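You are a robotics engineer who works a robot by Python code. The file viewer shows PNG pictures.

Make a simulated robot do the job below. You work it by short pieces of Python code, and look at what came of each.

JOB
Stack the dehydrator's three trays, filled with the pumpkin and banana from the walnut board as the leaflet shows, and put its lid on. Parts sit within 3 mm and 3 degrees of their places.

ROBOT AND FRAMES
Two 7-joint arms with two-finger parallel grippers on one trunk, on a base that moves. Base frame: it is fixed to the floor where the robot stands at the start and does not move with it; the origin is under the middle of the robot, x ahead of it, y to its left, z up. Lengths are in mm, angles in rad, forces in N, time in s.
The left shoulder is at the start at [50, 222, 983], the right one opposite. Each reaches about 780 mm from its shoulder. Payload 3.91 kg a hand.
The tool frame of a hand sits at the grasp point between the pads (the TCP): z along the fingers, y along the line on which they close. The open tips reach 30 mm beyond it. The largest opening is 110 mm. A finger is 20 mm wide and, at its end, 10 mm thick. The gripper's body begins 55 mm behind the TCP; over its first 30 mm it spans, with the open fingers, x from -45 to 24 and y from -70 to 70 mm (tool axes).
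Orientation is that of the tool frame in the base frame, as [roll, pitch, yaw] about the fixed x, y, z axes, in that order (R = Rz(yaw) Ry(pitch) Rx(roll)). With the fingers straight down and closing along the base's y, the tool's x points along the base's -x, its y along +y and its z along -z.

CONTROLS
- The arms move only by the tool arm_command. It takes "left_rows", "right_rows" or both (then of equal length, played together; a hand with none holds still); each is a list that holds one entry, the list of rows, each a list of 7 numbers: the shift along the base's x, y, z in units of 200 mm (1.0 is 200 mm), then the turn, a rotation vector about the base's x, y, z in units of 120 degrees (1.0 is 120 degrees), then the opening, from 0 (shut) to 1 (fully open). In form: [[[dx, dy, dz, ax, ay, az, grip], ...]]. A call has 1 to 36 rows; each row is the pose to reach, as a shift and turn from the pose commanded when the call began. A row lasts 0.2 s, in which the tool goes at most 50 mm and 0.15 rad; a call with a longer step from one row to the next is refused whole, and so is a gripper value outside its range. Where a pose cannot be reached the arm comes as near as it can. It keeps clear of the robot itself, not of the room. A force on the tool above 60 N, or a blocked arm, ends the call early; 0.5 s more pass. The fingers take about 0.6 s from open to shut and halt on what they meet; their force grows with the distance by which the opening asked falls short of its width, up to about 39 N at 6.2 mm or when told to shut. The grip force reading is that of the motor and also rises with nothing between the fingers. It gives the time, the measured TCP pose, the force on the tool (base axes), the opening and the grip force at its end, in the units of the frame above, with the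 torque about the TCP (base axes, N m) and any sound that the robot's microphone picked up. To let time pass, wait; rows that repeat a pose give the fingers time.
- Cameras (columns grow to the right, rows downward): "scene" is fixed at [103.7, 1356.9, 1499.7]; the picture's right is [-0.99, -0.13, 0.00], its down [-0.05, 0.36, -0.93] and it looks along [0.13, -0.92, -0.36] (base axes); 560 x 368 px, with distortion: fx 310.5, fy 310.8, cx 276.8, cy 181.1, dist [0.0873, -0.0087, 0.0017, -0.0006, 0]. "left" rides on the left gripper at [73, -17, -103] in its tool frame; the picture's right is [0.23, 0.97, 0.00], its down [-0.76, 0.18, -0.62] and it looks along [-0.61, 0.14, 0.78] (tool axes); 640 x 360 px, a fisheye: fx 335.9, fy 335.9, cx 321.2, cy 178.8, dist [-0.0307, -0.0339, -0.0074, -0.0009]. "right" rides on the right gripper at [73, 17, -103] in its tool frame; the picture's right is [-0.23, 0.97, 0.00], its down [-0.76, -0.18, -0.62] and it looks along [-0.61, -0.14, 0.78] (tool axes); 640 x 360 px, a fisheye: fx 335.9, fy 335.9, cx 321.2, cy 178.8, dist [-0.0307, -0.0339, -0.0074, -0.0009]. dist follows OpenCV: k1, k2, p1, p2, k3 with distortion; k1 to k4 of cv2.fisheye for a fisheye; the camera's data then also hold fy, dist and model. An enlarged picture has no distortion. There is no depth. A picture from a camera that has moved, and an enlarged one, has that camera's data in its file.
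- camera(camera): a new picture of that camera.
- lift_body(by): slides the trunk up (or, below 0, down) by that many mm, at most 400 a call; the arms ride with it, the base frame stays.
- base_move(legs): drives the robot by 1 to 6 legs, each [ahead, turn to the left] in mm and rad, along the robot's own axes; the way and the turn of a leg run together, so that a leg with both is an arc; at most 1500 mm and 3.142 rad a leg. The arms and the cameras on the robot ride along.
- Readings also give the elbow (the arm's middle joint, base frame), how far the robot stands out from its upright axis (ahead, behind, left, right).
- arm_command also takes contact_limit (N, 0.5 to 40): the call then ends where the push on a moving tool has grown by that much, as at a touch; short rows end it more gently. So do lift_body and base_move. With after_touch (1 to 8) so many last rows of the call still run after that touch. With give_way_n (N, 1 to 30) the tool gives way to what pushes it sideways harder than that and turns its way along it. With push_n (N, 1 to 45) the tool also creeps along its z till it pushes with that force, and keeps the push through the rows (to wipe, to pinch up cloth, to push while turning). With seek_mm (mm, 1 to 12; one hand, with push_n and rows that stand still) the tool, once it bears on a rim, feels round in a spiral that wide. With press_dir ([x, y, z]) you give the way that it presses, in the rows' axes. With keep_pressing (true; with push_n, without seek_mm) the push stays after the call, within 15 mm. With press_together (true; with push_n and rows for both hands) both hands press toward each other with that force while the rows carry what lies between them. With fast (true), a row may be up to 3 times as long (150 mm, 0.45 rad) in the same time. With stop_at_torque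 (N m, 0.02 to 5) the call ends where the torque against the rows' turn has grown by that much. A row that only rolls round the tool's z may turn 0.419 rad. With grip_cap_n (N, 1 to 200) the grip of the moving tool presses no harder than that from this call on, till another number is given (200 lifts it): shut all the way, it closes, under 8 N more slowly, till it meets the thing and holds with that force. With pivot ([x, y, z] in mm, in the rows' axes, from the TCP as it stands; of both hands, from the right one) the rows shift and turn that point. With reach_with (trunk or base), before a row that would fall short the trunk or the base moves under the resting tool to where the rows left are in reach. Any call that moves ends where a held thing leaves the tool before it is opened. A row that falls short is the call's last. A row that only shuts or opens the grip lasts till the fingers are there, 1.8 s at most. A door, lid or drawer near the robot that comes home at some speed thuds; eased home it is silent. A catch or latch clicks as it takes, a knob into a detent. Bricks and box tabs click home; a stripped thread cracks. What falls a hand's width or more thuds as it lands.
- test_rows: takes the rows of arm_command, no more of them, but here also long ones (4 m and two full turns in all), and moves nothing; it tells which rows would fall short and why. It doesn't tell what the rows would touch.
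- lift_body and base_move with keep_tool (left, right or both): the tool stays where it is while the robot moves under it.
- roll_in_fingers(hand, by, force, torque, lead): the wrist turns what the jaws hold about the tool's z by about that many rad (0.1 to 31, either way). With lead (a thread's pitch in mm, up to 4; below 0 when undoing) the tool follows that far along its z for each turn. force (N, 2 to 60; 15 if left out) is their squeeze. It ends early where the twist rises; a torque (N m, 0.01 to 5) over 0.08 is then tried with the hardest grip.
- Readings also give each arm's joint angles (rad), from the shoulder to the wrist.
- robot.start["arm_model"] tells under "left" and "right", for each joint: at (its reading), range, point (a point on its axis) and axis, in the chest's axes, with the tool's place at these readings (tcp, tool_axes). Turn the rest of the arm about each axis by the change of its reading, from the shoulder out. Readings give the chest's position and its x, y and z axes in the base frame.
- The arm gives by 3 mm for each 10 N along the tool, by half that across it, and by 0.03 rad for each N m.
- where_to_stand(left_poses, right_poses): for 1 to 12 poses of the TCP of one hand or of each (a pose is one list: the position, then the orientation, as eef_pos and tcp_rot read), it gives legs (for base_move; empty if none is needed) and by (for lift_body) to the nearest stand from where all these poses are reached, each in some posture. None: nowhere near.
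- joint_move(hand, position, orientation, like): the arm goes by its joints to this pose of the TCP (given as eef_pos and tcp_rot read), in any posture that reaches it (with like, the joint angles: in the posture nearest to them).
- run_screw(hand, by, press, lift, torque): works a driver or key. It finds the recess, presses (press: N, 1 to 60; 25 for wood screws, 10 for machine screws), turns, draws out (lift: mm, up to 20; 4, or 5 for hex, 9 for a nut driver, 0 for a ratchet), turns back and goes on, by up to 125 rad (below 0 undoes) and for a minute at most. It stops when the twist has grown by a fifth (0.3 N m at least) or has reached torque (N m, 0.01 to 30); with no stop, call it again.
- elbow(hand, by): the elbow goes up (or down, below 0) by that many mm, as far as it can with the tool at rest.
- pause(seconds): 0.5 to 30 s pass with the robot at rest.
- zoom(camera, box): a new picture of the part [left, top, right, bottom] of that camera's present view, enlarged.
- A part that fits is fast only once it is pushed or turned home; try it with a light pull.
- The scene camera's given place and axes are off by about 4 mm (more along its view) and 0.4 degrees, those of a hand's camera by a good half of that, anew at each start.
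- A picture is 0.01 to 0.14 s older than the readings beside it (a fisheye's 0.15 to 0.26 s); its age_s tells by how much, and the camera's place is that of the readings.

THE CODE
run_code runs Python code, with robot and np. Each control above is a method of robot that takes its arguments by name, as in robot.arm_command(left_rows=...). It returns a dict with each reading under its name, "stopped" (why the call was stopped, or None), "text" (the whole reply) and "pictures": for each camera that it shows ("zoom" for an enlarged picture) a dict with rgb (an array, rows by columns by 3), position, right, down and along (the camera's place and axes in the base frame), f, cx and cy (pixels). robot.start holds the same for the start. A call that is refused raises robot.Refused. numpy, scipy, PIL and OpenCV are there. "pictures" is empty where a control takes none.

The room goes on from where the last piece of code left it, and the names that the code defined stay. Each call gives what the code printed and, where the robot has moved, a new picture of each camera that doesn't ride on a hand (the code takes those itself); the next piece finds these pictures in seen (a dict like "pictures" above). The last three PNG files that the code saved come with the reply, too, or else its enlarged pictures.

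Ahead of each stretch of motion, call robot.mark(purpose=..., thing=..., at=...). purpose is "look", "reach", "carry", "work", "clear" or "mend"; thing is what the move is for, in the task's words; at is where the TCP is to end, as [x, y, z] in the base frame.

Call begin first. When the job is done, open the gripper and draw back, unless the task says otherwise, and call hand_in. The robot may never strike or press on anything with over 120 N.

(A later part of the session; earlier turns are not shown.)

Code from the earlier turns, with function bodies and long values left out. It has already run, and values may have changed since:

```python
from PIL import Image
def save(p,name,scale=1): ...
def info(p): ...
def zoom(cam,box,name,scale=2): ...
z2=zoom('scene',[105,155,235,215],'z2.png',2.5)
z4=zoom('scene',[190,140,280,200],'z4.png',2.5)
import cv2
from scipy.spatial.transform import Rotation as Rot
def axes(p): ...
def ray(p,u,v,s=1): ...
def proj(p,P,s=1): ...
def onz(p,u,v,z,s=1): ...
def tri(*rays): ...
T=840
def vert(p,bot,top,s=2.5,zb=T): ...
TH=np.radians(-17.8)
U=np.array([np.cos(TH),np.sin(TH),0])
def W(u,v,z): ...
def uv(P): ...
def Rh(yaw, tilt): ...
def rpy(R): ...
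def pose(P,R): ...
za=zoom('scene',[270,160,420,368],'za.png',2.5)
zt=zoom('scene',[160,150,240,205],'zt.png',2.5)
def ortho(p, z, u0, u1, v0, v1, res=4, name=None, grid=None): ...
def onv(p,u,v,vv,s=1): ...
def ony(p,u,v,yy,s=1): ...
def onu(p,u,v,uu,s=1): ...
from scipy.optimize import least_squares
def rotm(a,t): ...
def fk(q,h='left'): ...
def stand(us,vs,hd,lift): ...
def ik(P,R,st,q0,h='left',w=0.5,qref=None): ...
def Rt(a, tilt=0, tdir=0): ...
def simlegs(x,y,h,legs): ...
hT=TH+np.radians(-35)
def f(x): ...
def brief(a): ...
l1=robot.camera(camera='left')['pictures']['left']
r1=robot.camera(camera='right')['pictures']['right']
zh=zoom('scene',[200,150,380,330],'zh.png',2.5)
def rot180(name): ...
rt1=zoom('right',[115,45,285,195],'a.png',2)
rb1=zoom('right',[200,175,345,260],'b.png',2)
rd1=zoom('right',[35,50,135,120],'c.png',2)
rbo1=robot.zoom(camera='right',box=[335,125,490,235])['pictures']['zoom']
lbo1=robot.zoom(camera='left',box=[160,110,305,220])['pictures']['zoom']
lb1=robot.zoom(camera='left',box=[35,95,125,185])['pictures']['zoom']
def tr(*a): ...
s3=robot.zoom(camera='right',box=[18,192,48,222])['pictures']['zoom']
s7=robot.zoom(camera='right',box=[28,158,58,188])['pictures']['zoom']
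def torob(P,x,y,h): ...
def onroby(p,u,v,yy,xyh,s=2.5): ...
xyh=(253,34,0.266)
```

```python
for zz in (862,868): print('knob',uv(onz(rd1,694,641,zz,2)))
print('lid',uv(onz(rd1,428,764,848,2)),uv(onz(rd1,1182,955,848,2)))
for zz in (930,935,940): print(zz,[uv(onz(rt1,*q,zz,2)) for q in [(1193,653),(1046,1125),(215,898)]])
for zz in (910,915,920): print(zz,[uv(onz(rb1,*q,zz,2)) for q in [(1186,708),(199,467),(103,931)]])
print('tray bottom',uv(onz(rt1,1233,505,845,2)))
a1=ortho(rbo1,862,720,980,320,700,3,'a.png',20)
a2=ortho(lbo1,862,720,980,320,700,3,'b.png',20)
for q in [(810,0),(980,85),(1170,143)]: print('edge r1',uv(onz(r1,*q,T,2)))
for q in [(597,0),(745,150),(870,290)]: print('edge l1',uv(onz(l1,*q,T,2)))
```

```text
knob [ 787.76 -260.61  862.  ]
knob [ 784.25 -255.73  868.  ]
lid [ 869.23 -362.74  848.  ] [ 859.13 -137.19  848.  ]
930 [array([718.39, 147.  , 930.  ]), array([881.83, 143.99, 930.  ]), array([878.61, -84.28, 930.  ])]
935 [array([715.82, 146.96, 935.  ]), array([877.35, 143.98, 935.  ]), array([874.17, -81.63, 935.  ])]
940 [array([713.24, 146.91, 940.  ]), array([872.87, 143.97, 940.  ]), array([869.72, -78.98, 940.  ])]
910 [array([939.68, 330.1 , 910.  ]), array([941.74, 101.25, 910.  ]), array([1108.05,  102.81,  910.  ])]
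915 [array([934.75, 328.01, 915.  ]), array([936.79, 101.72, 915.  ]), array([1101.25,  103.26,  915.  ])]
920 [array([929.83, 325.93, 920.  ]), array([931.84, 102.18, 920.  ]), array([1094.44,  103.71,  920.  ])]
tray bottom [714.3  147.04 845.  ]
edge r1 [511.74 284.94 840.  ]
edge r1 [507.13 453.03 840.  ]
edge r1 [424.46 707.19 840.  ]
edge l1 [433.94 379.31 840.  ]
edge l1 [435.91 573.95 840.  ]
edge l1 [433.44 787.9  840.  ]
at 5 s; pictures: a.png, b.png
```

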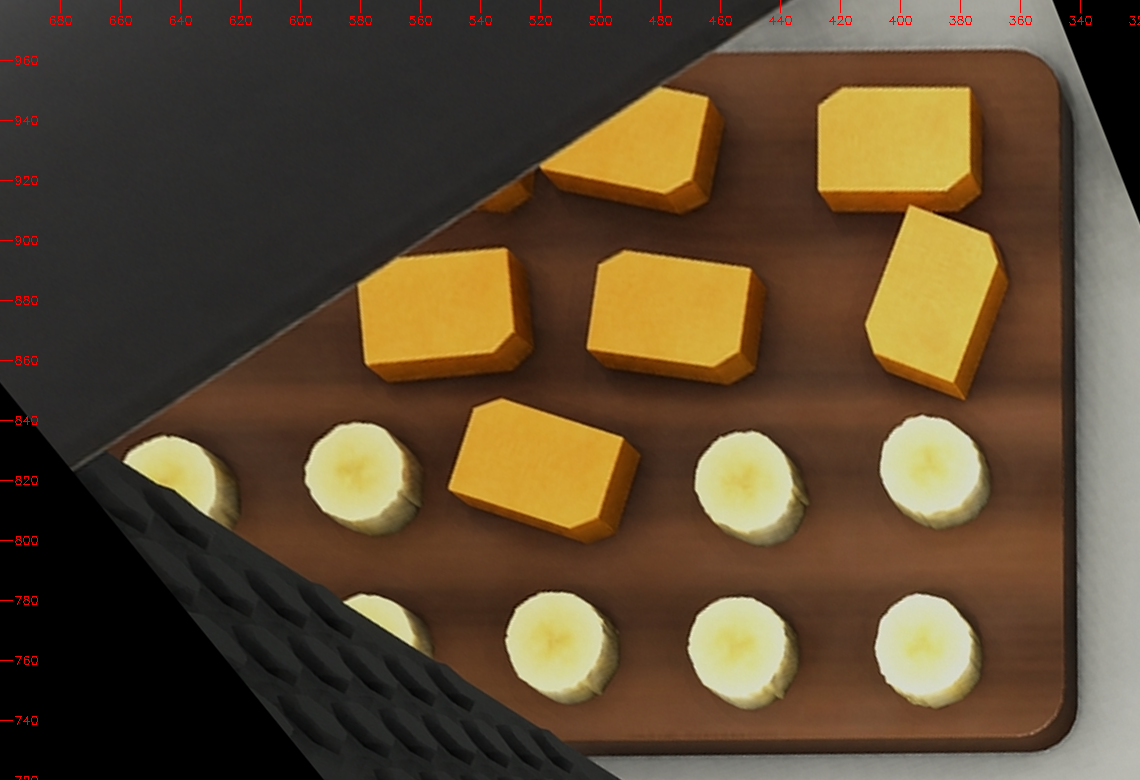

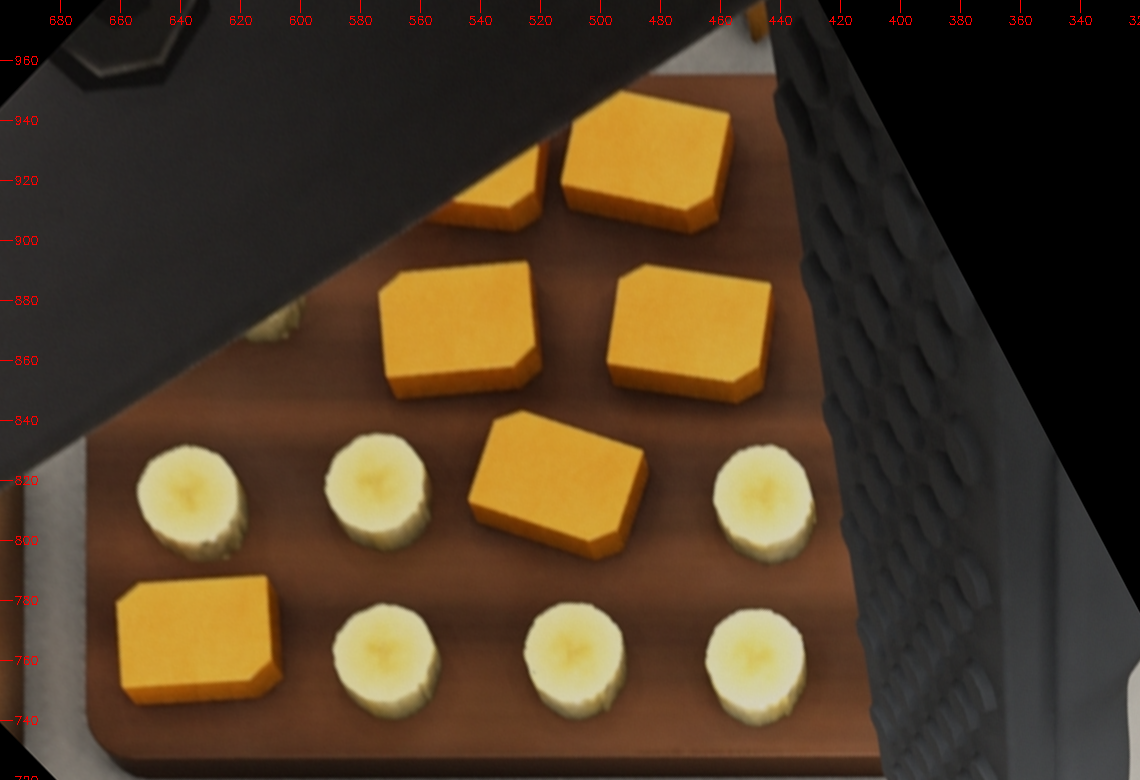

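```python
tgt=W(335,88,0); h0=0.266
def f(x):
    a=simlegs(253.7,33.7,h0,[[15,x[1]],[x[0],hT-h0-x[1]]]); return [a[0]-tgt[0],a[1]-tgt[1]]
s=least_squares(f,[100,-0.4]); print(s.x,s.fun,hT-h0-s.x[1])
a=robot.base_move(legs=[[15,float(s.x[1])],[float(s.x[0]),float(hT-h0-s.x[1])]]); brief(a); print(a['text'])
print(uv(a['chest position']),uv(a['left_eef_pos']))
l2=robot.camera(camera='left')['pictures']['left']; r2=robot.camera(camera='right')['pictures']['right']
save(l2,'l.png',2); save(r2,'r.png',2)
zh=zoom('scene',[180,150,330,320],'zh.png',2.5)
```

```text
[95.05 -0.53] [0. 0.] -0.6537646124481966
{'stopped': "stopped in leg 2: the robot was blocked (the scanner: something stands in the base's way); the commanded pose is now the measured one", 't': 12.0, 'left_eef_pos': [650.4, -35.2, 1324.6], 'left_tcp_rot': [-3.141, 0.0, 2.535], 'left_ft_force': [0.5, -0.3, -0.4], 'left_opening': 109.9, 'left_finger_force': 0.0, 'left_joint angles': [2.868, 0.463, -2.049, 1.367, 2.637, -2.011, 0.864], 'left_elbow': [614.8, 213.9, 1372.5], 'robot x, y, heading': [314.8, 11.6, -0.608], 'chest position': [313.0, 14.0, 1113.9], 'stands out': [359.0, 293.0, 413.0, 432.0]}
t: 12.0
left_eef_pos: [650.4, -35.2, 1324.6]
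left_tcp_rot: [-3.141, 0.0, 2.535]
left_ft_force: [0.5, -0.3, -0.4]
left_moment: [0.0, 0.02, -0.02]
left_opening: 109.9
left_finger_force: 0.0
left_joint angles: [2.868, 0.463, -2.049, 1.367, 2.637, -2.011, 0.864]
left_elbow: [614.8, 213.9, 1372.5]
right_eef_pos: [493.5, -276.4, 1256.4]
right_tcp_rot: [3.14, -0.003, 2.534]
right_ft_force: [0.1, 0.8, -0.5]
right_moment: [-0.03, 0.0, 0.0]
right_opening: 109.8
right_finger_force: 0.0
right_joint angles: [2.438, 0.586, -1.522, 1.611, -0.763, 2.011, -1.906]
right_elbow: [279.8, -413.6, 1312.1]
trunk travel left (down, up): [-355.0, 128.0]
robot x, y, heading: [314.8, 11.6, -0.608]
stands out: [359.0, 293.0, 413.0, 432.0]
chest position: [313.0, 14.0, 1113.9]
chest axes: [[0.8213, -0.5705, 0.0], [0.5705, 0.8213, 0.0], [0.0, 0.0, 1.0]]
stops so far: 1
stopped in leg 2: the robot was blocked (the scanner: something stands in the base's way); the commanded pose is now the measured one
[ 293.74  109.01 1113.9 ] [ 630.03  165.31 1324.6 ]
at 12 s; pictures: scene, l.png, r.png, zh.png
```

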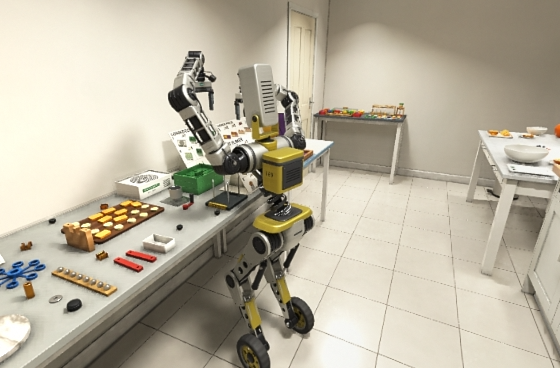

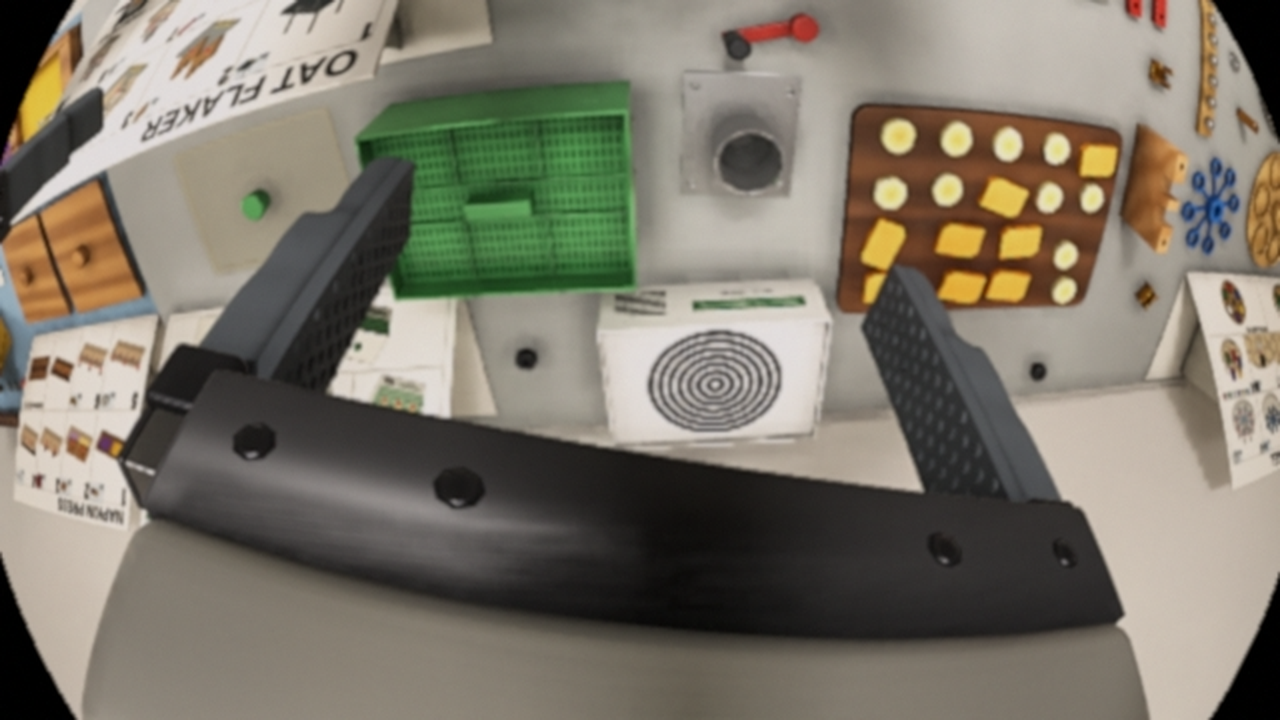

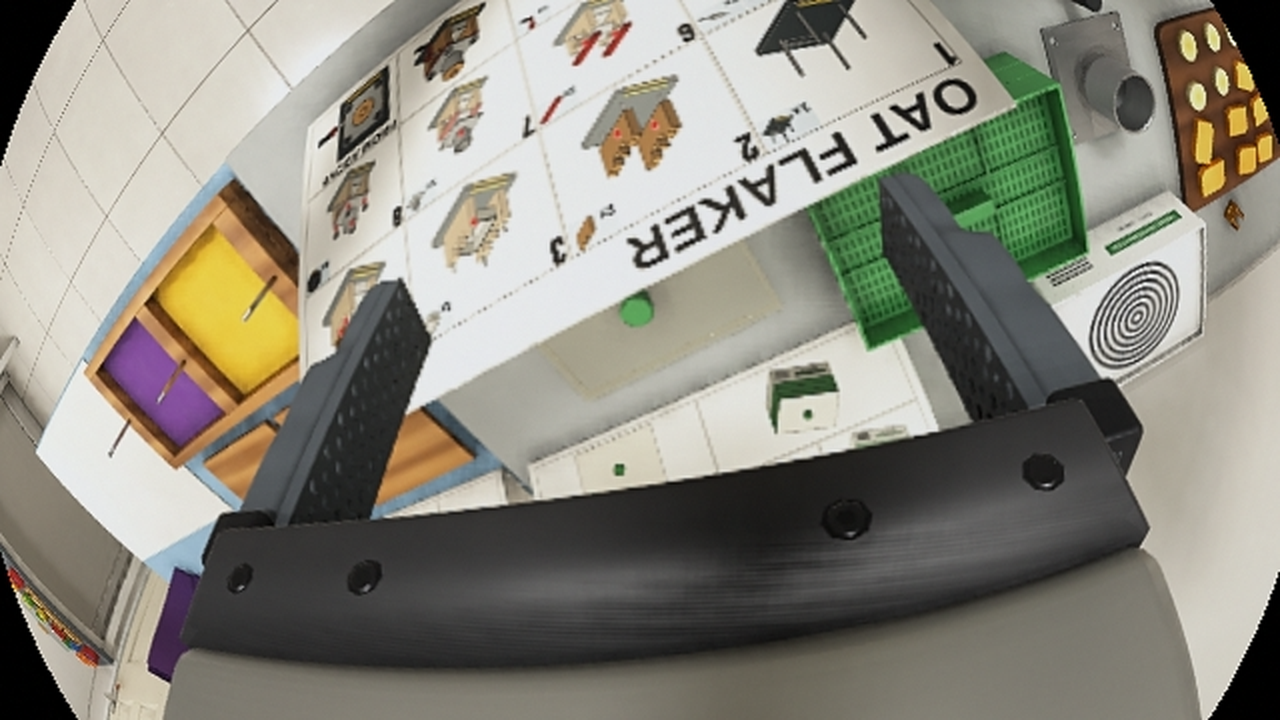

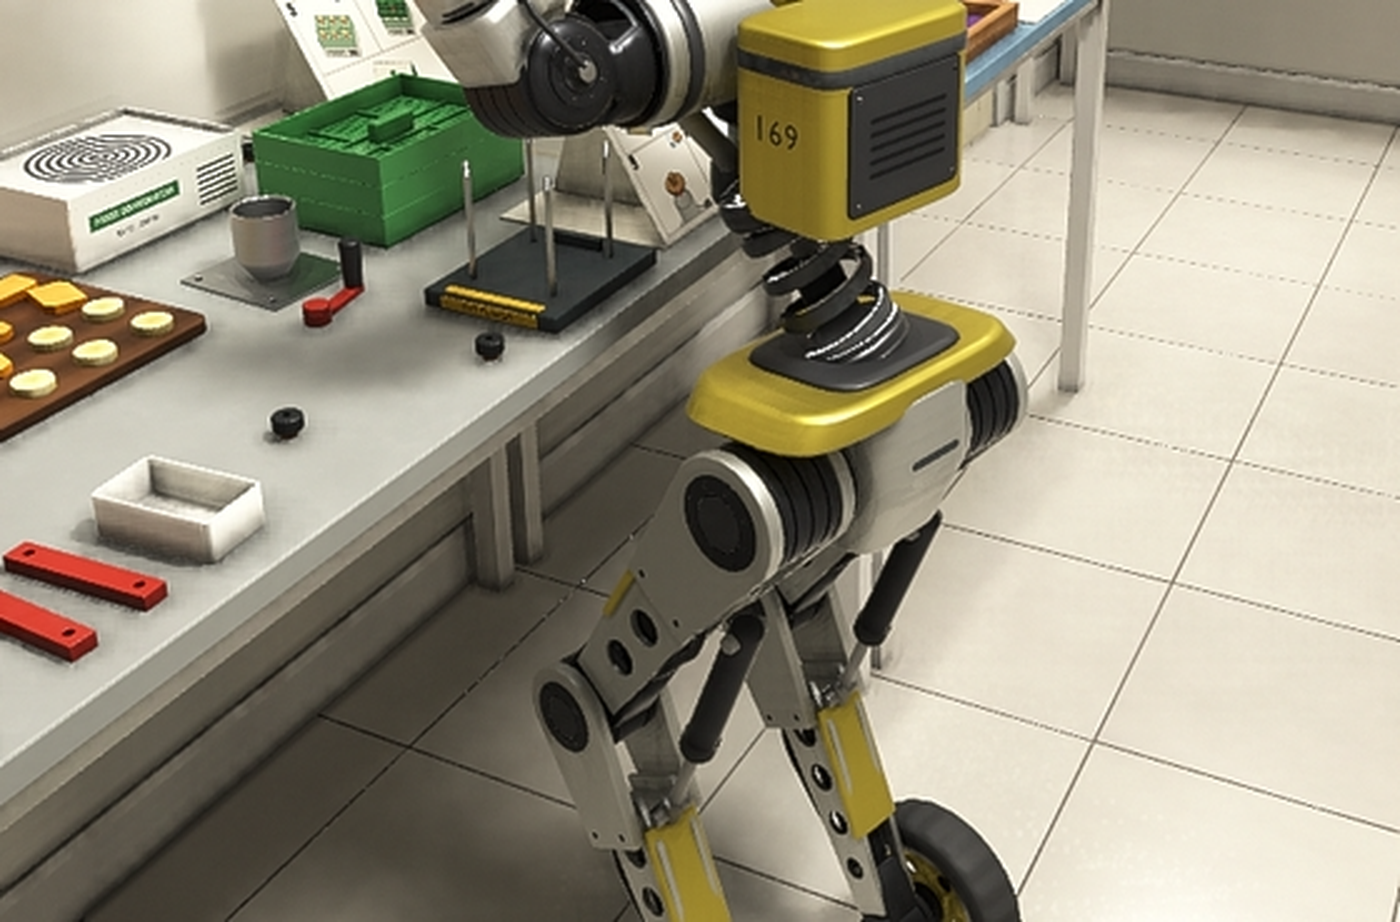

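```python
def zm(cam,box): return robot.zoom(camera=cam,box=[int(round(b)) for b in box])['pictures']['zoom']
lt2=zm('left',[175,30,325,160]); lb2=zm('left',[290,130,425,235]); lbo2=zm('left',[415,45,570,165]); ld2=zm('left',[80,50,180,145])
cur=(313.0,14.0,-0.608)
def wts(poses,show=True):
    a=robot.where_to_stand(left_poses=poses)
    if a.get('legs') is None:
        print('  None'); return None
    x,y,h=simlegs(*cur,a['legs']); o=uv([x,y,0]); hd=h-TH
    sh=o[:2]+np.array([50*np.cos(hd)-222*np.sin(hd),50*np.sin(hd)+222*np.cos(hd)])
    print('  legs',a['legs'],'by',a['by'],'origin',o[:2],'hd',round(np.degrees(hd)),'shoulder',sh)
    return a
for uu in (980,1000,1020,1040,1060,1080,1100,1140,1200):
    print(uu); wts([pose(W(uu,213,950),Rt(-90))])
```

```text
980
  legs [[0.0, -0.785], [-106.1, 0.0], [0.0, -0.262]] by 0.0 origin [243.95 202.7 ] hd -77 shoulder [471.51 203.83]
1000
  legs [[0.0, -0.785], [-106.1, 0.0], [0.0, -0.262]] by 0.0 origin [243.95 202.7 ] hd -77 shoulder [471.51 203.83]
1020
  legs [[0.0, -0.785], [-106.1, 0.0], [0.0, -0.262]] by 0.0 origin [243.95 202.7 ] hd -77 shoulder [471.51 203.83]
1040
  None
1060
  None
1080
  None
1100
  None
1140
  None
1200
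  None
at 12 s; pictures: scene, 056_zoom.png, 057_zoom.png, 058_zoom.png
```

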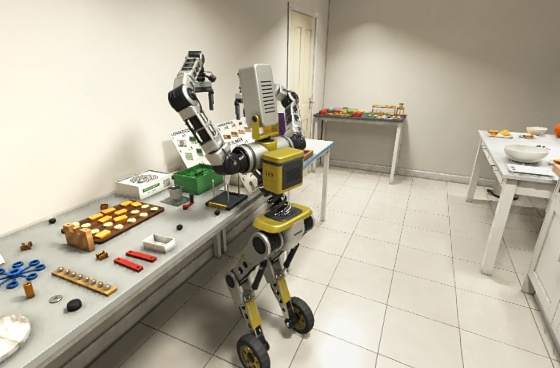

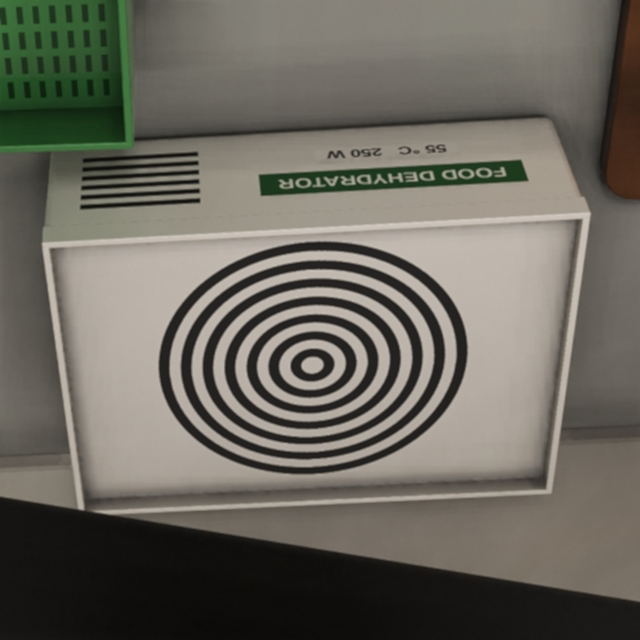

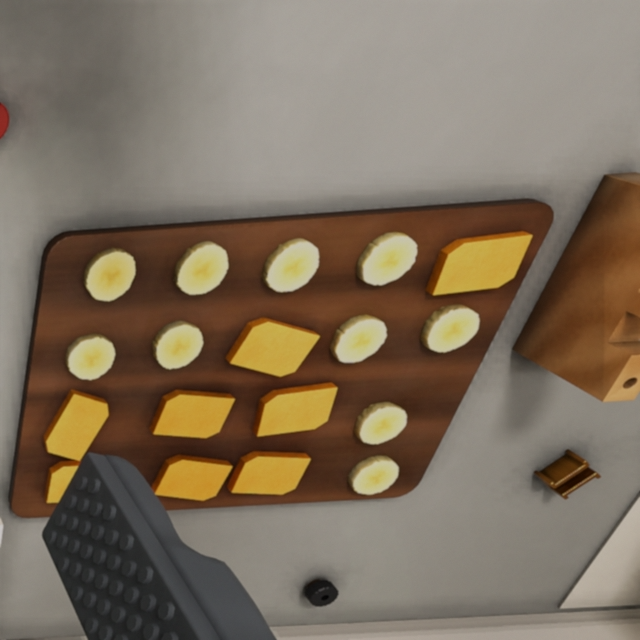

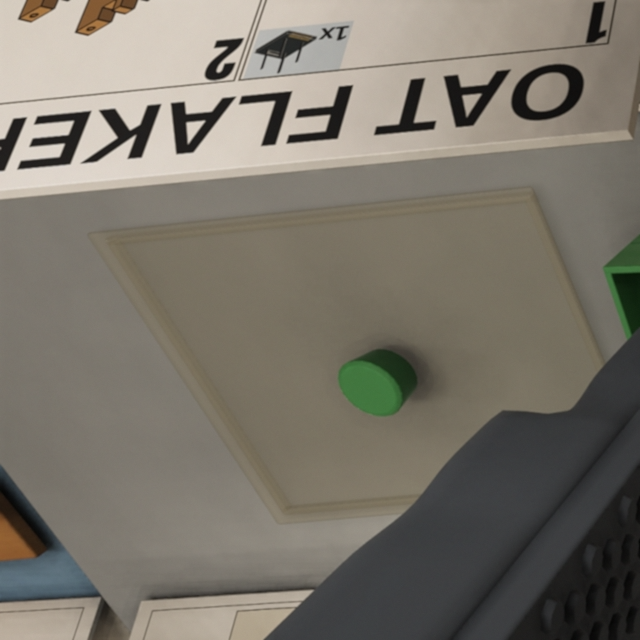

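```python
import time
found={}
def wq(poses,hand='left'):
    a=robot.where_to_stand(**{hand+'_poses':poses})
    if a.get('legs') is None: return None
    x,y,h=simlegs(*cur,a['legs']); o=uv([x,y,0]); hd=h-TH
    sh=o[:2]+np.array([50*np.cos(hd)-222*np.sin(hd),50*np.sin(hd)+222*np.cos(hd)])
    key=(int(round(np.degrees(hd))),int(round(o[0])),int(round(o[1])))
    found[key]=(np.round(sh),a['by']); return key,np.round(sh),a['by']
t0=time.time()
for vv in (-50,30,110,190,270,350,430):
    for uu in (1010,1025,1040,1055,1070):
        x=wq([pose(W(uu,vv,950),Rt(-90))]); print(vv,uu,x)
        if x is None: break
print(time.time()-t0)
```

```text
-50 1010 None
30 1010 None
110 1010 ((-77, 244, 203), array([472., 204.]), 0.0)
110 1025 None
190 1010 ((-77, 244, 203), array([472., 204.]), 0.0)
190 1025 ((-77, 244, 203), array([472., 204.]), 0.0)
190 1040 None
270 1010 ((-77, 244, 203), array([472., 204.]), 0.0)
270 1025 None
350 1010 ((-77, 238, 440), array([466., 441.]), 0.0)
350 1025 None
430 1010 ((-77, 238, 440), array([466., 441.]), 0.0)
430 1025 None
4.453147888183594
at 12 s; pictures: scene
```

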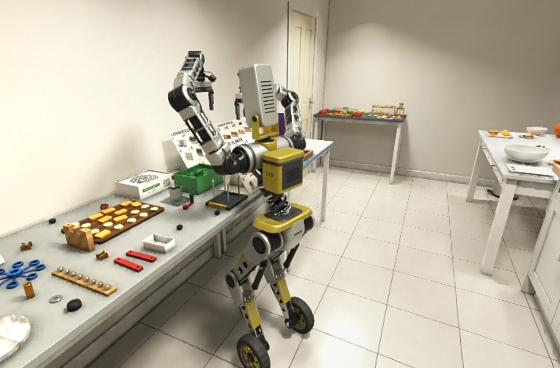

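```python
st=robot.camera(camera='left'); print(st.keys())
Pt=np.array(a['left_eef_pos']) if 'left_eef_pos' in a else None
Pt=np.array([650.4,-35.2,1324.6]); Rtool=Rot.from_euler('xyz',[-3.141,0,2.535]).as_matrix()
f1=zm('left',[70,60,230,220]); f2=zm('left',[410,110,570,270])
def toolplane(p,x,y0,y1,z0,z1,res=10):
    zs=np.arange(z0,z1,1/res); ys=np.arange(y0,y1,1/res); ZZ,YY=np.meshgrid(zs,ys,indexing='ij')
    P=Pt+np.stack([np.full_like(ZZ,x),YY,ZZ],-1)@Rtool.T
    q=proj(p,P.reshape(-1,3)).reshape(*ZZ.shape,2).astype(np.float32)
    im=cv2.remap(np.ascontiguousarray(p['rgb']).astype(np.uint8),q[...,0],q[...,1],cv2.INTER_CUBIC)
    im=(255*(im/255.)**0.6).astype(np.uint8)
    for g in np.arange(np.ceil(z0/10)*10,z1,10):
        y=int((g-z0)*res); cv2.line(im,(0,y),(im.shape[1],y),(255,0,0),1); cv2.putText(im,str(int(g)),(2,y-2),0,0.5,(255,0,0),1)
    for g in np.arange(np.ceil(y0/5)*5,y1,5):
        x_=int((g-y0)*res); cv2.line(im,(x_,0),(x_,im.shape[0]),(0,0,255),1); cv2.putText(im,str(int(g)),(x_+2,14),0,0.5,(0,0,255),1)
    return im
Image.fromarray(np.hstack([toolplane(f1,10,-90,-35,-60,40),toolplane(f2,10,35,90,-60,40)])).save('a.png')
save(f1,'b.png',1.5); save(f2,'c.png',1.5)
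```

```text
dict_keys(['stopped', 'text', 'taken', 'pictures'])
at 12 s; pictures: a.png, b.png, c.png
```

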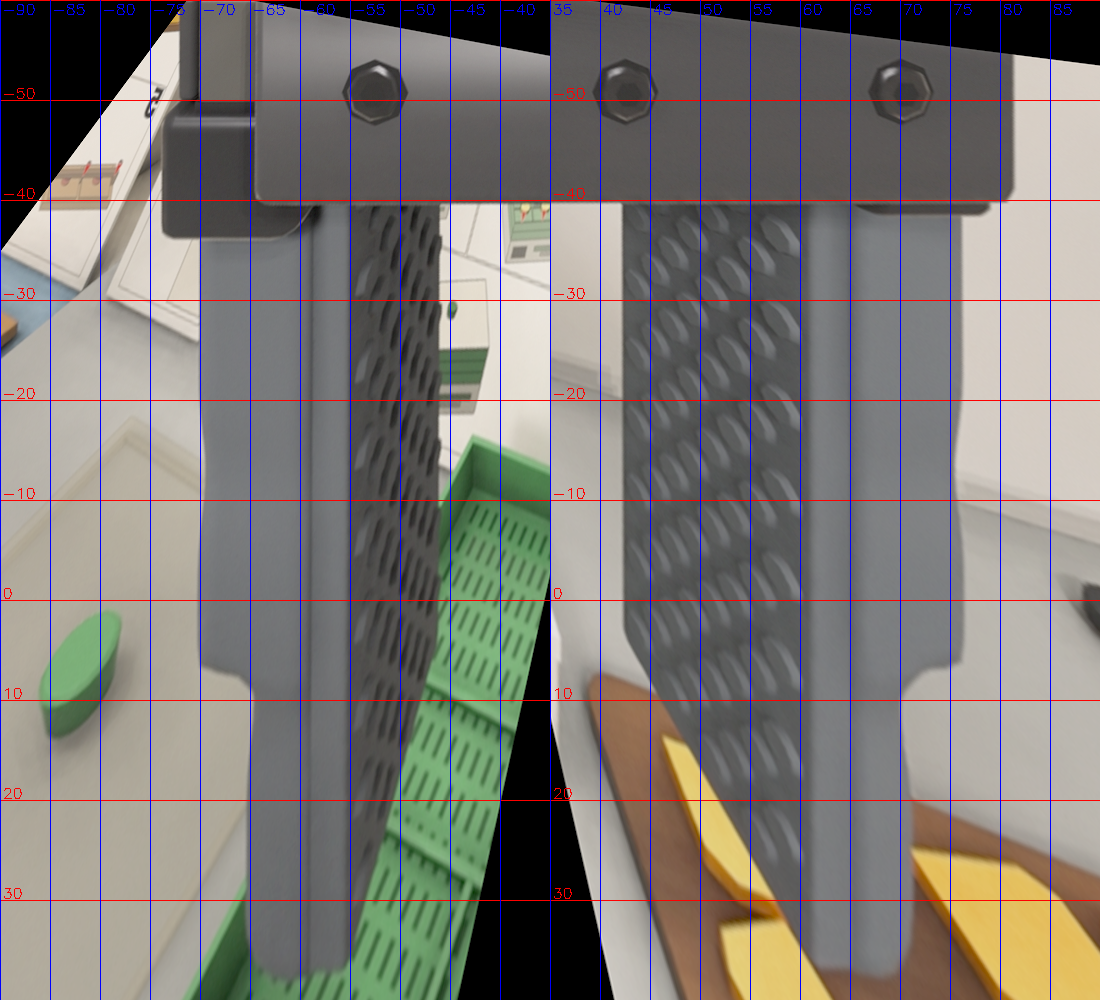

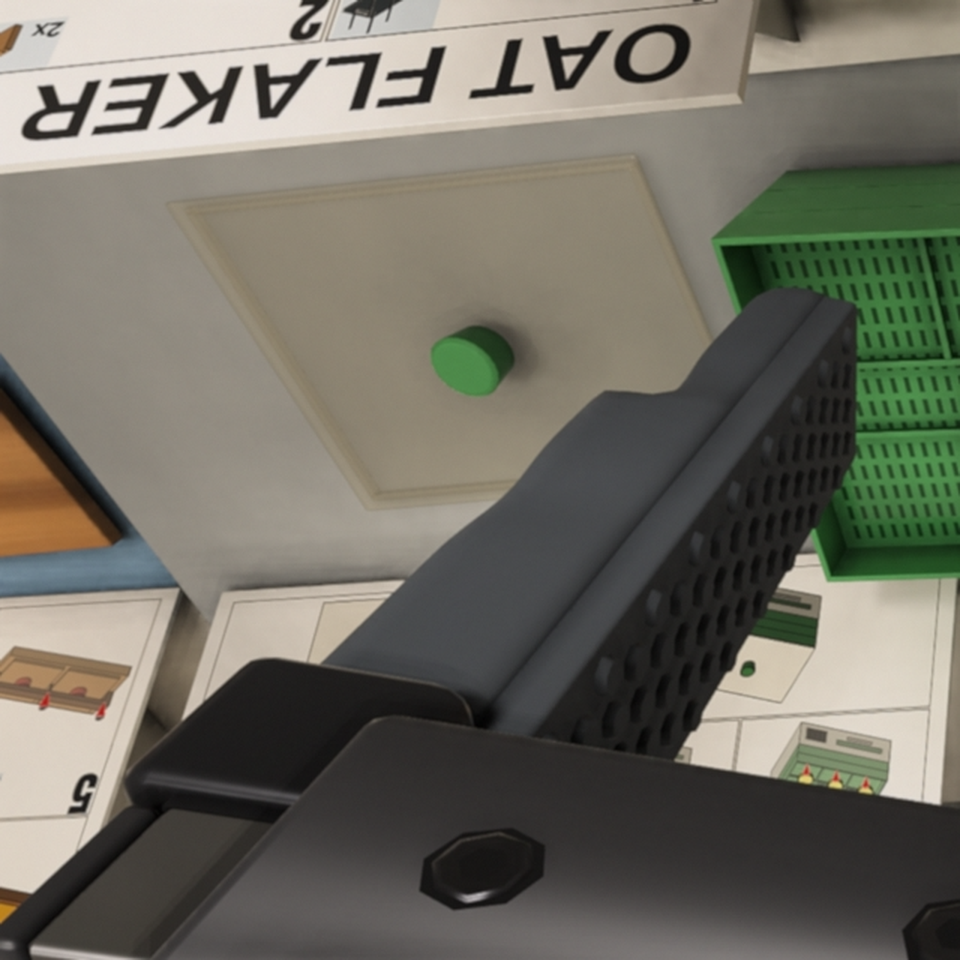

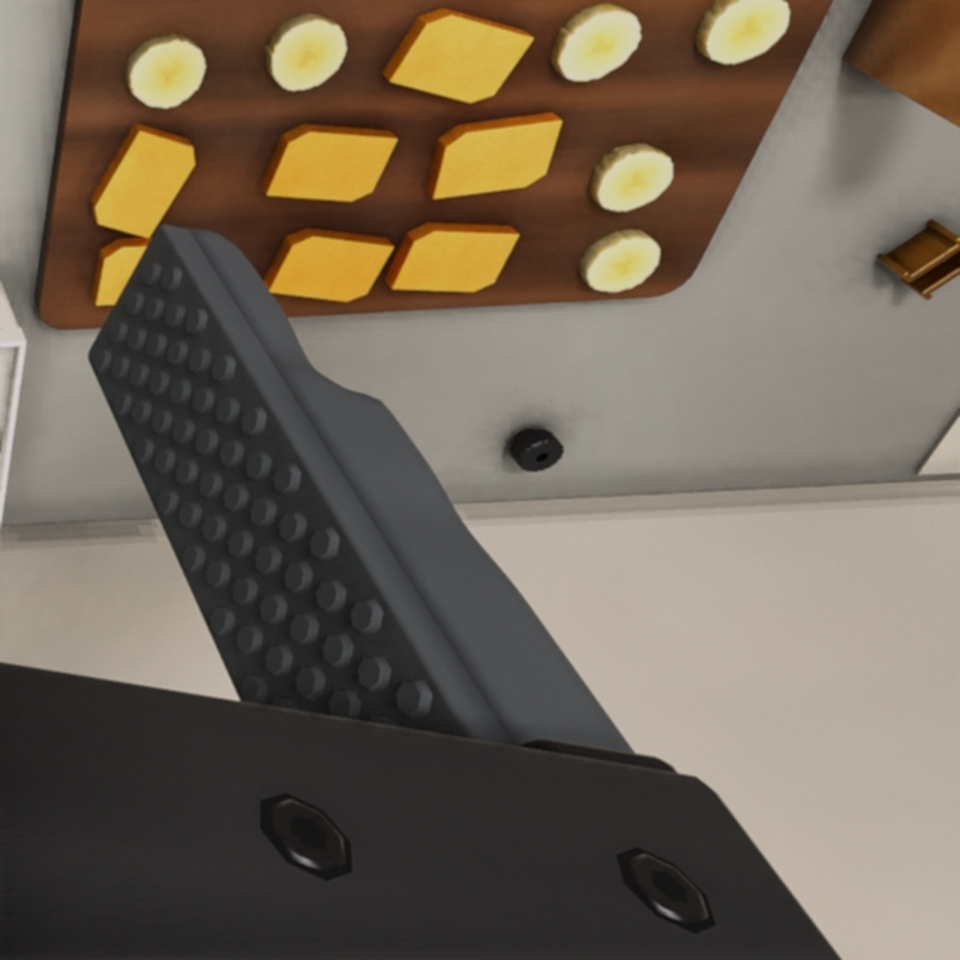

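```python
def mkrows(P0,R0_,poses,grip):
    rows=[]
    for i,(P,R) in enumerate(poses):
        g=grip[i] if hasattr(grip,'__len__') else grip
        rows.append([float(x) for x in np.r_[(P-P0)/200,Rot.from_matrix(R@R0_.T).as_rotvec()/np.radians(120),g]])
    return rows
chest=np.array([313.0,14.0,1113.9]); Rc=Rot.from_euler('z',-0.607).as_matrix(); sh=chest+Rc@np.array([50,222.2,0]); print(uv(sh))
for d in (540,555,565,575,582,590):
    P=sh+U*d; P[2]=sh[2]-190+30
    t=robot.test_rows(left_rows=[mkrows(Pt,Rtool,[(P,Rt(-90))],1)])
    print(d,t['text'])
print(t.keys())
```

```text
[ 406.44  306.93 1113.9 ]
540 every row is in reach
555 every row is in reach
565 every row is in reach
575 every row is in reach
582 every row is in reach
590 left hand would fall short: row 1 (row 1: the arm is stretched; short by 5.0 mm and 0.017 rad; no clear posture reaches the last pose from here; it does with the base 100.0 mm ahead and 0.0 to the left; it does with the tool turned by [-0.087, -0.244, 0.0] rad about the base axes; with reach_with the robot looks for a place from which the rows are in reach)
dict_keys(['stopped', 'text', 'left hand would fall short', 'pictures'])
at 12 s; pictures: scene
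```

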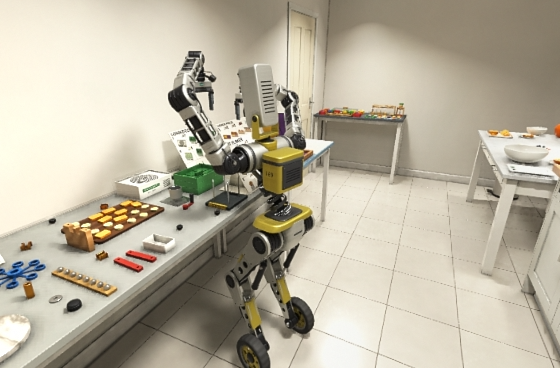

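```python
save(lb2,'a.png',2); save(lt2,'b.png',2); save(lb1,'c.png',2)
```

```text
at 12 s; pictures: a.png, b.png, c.png
```

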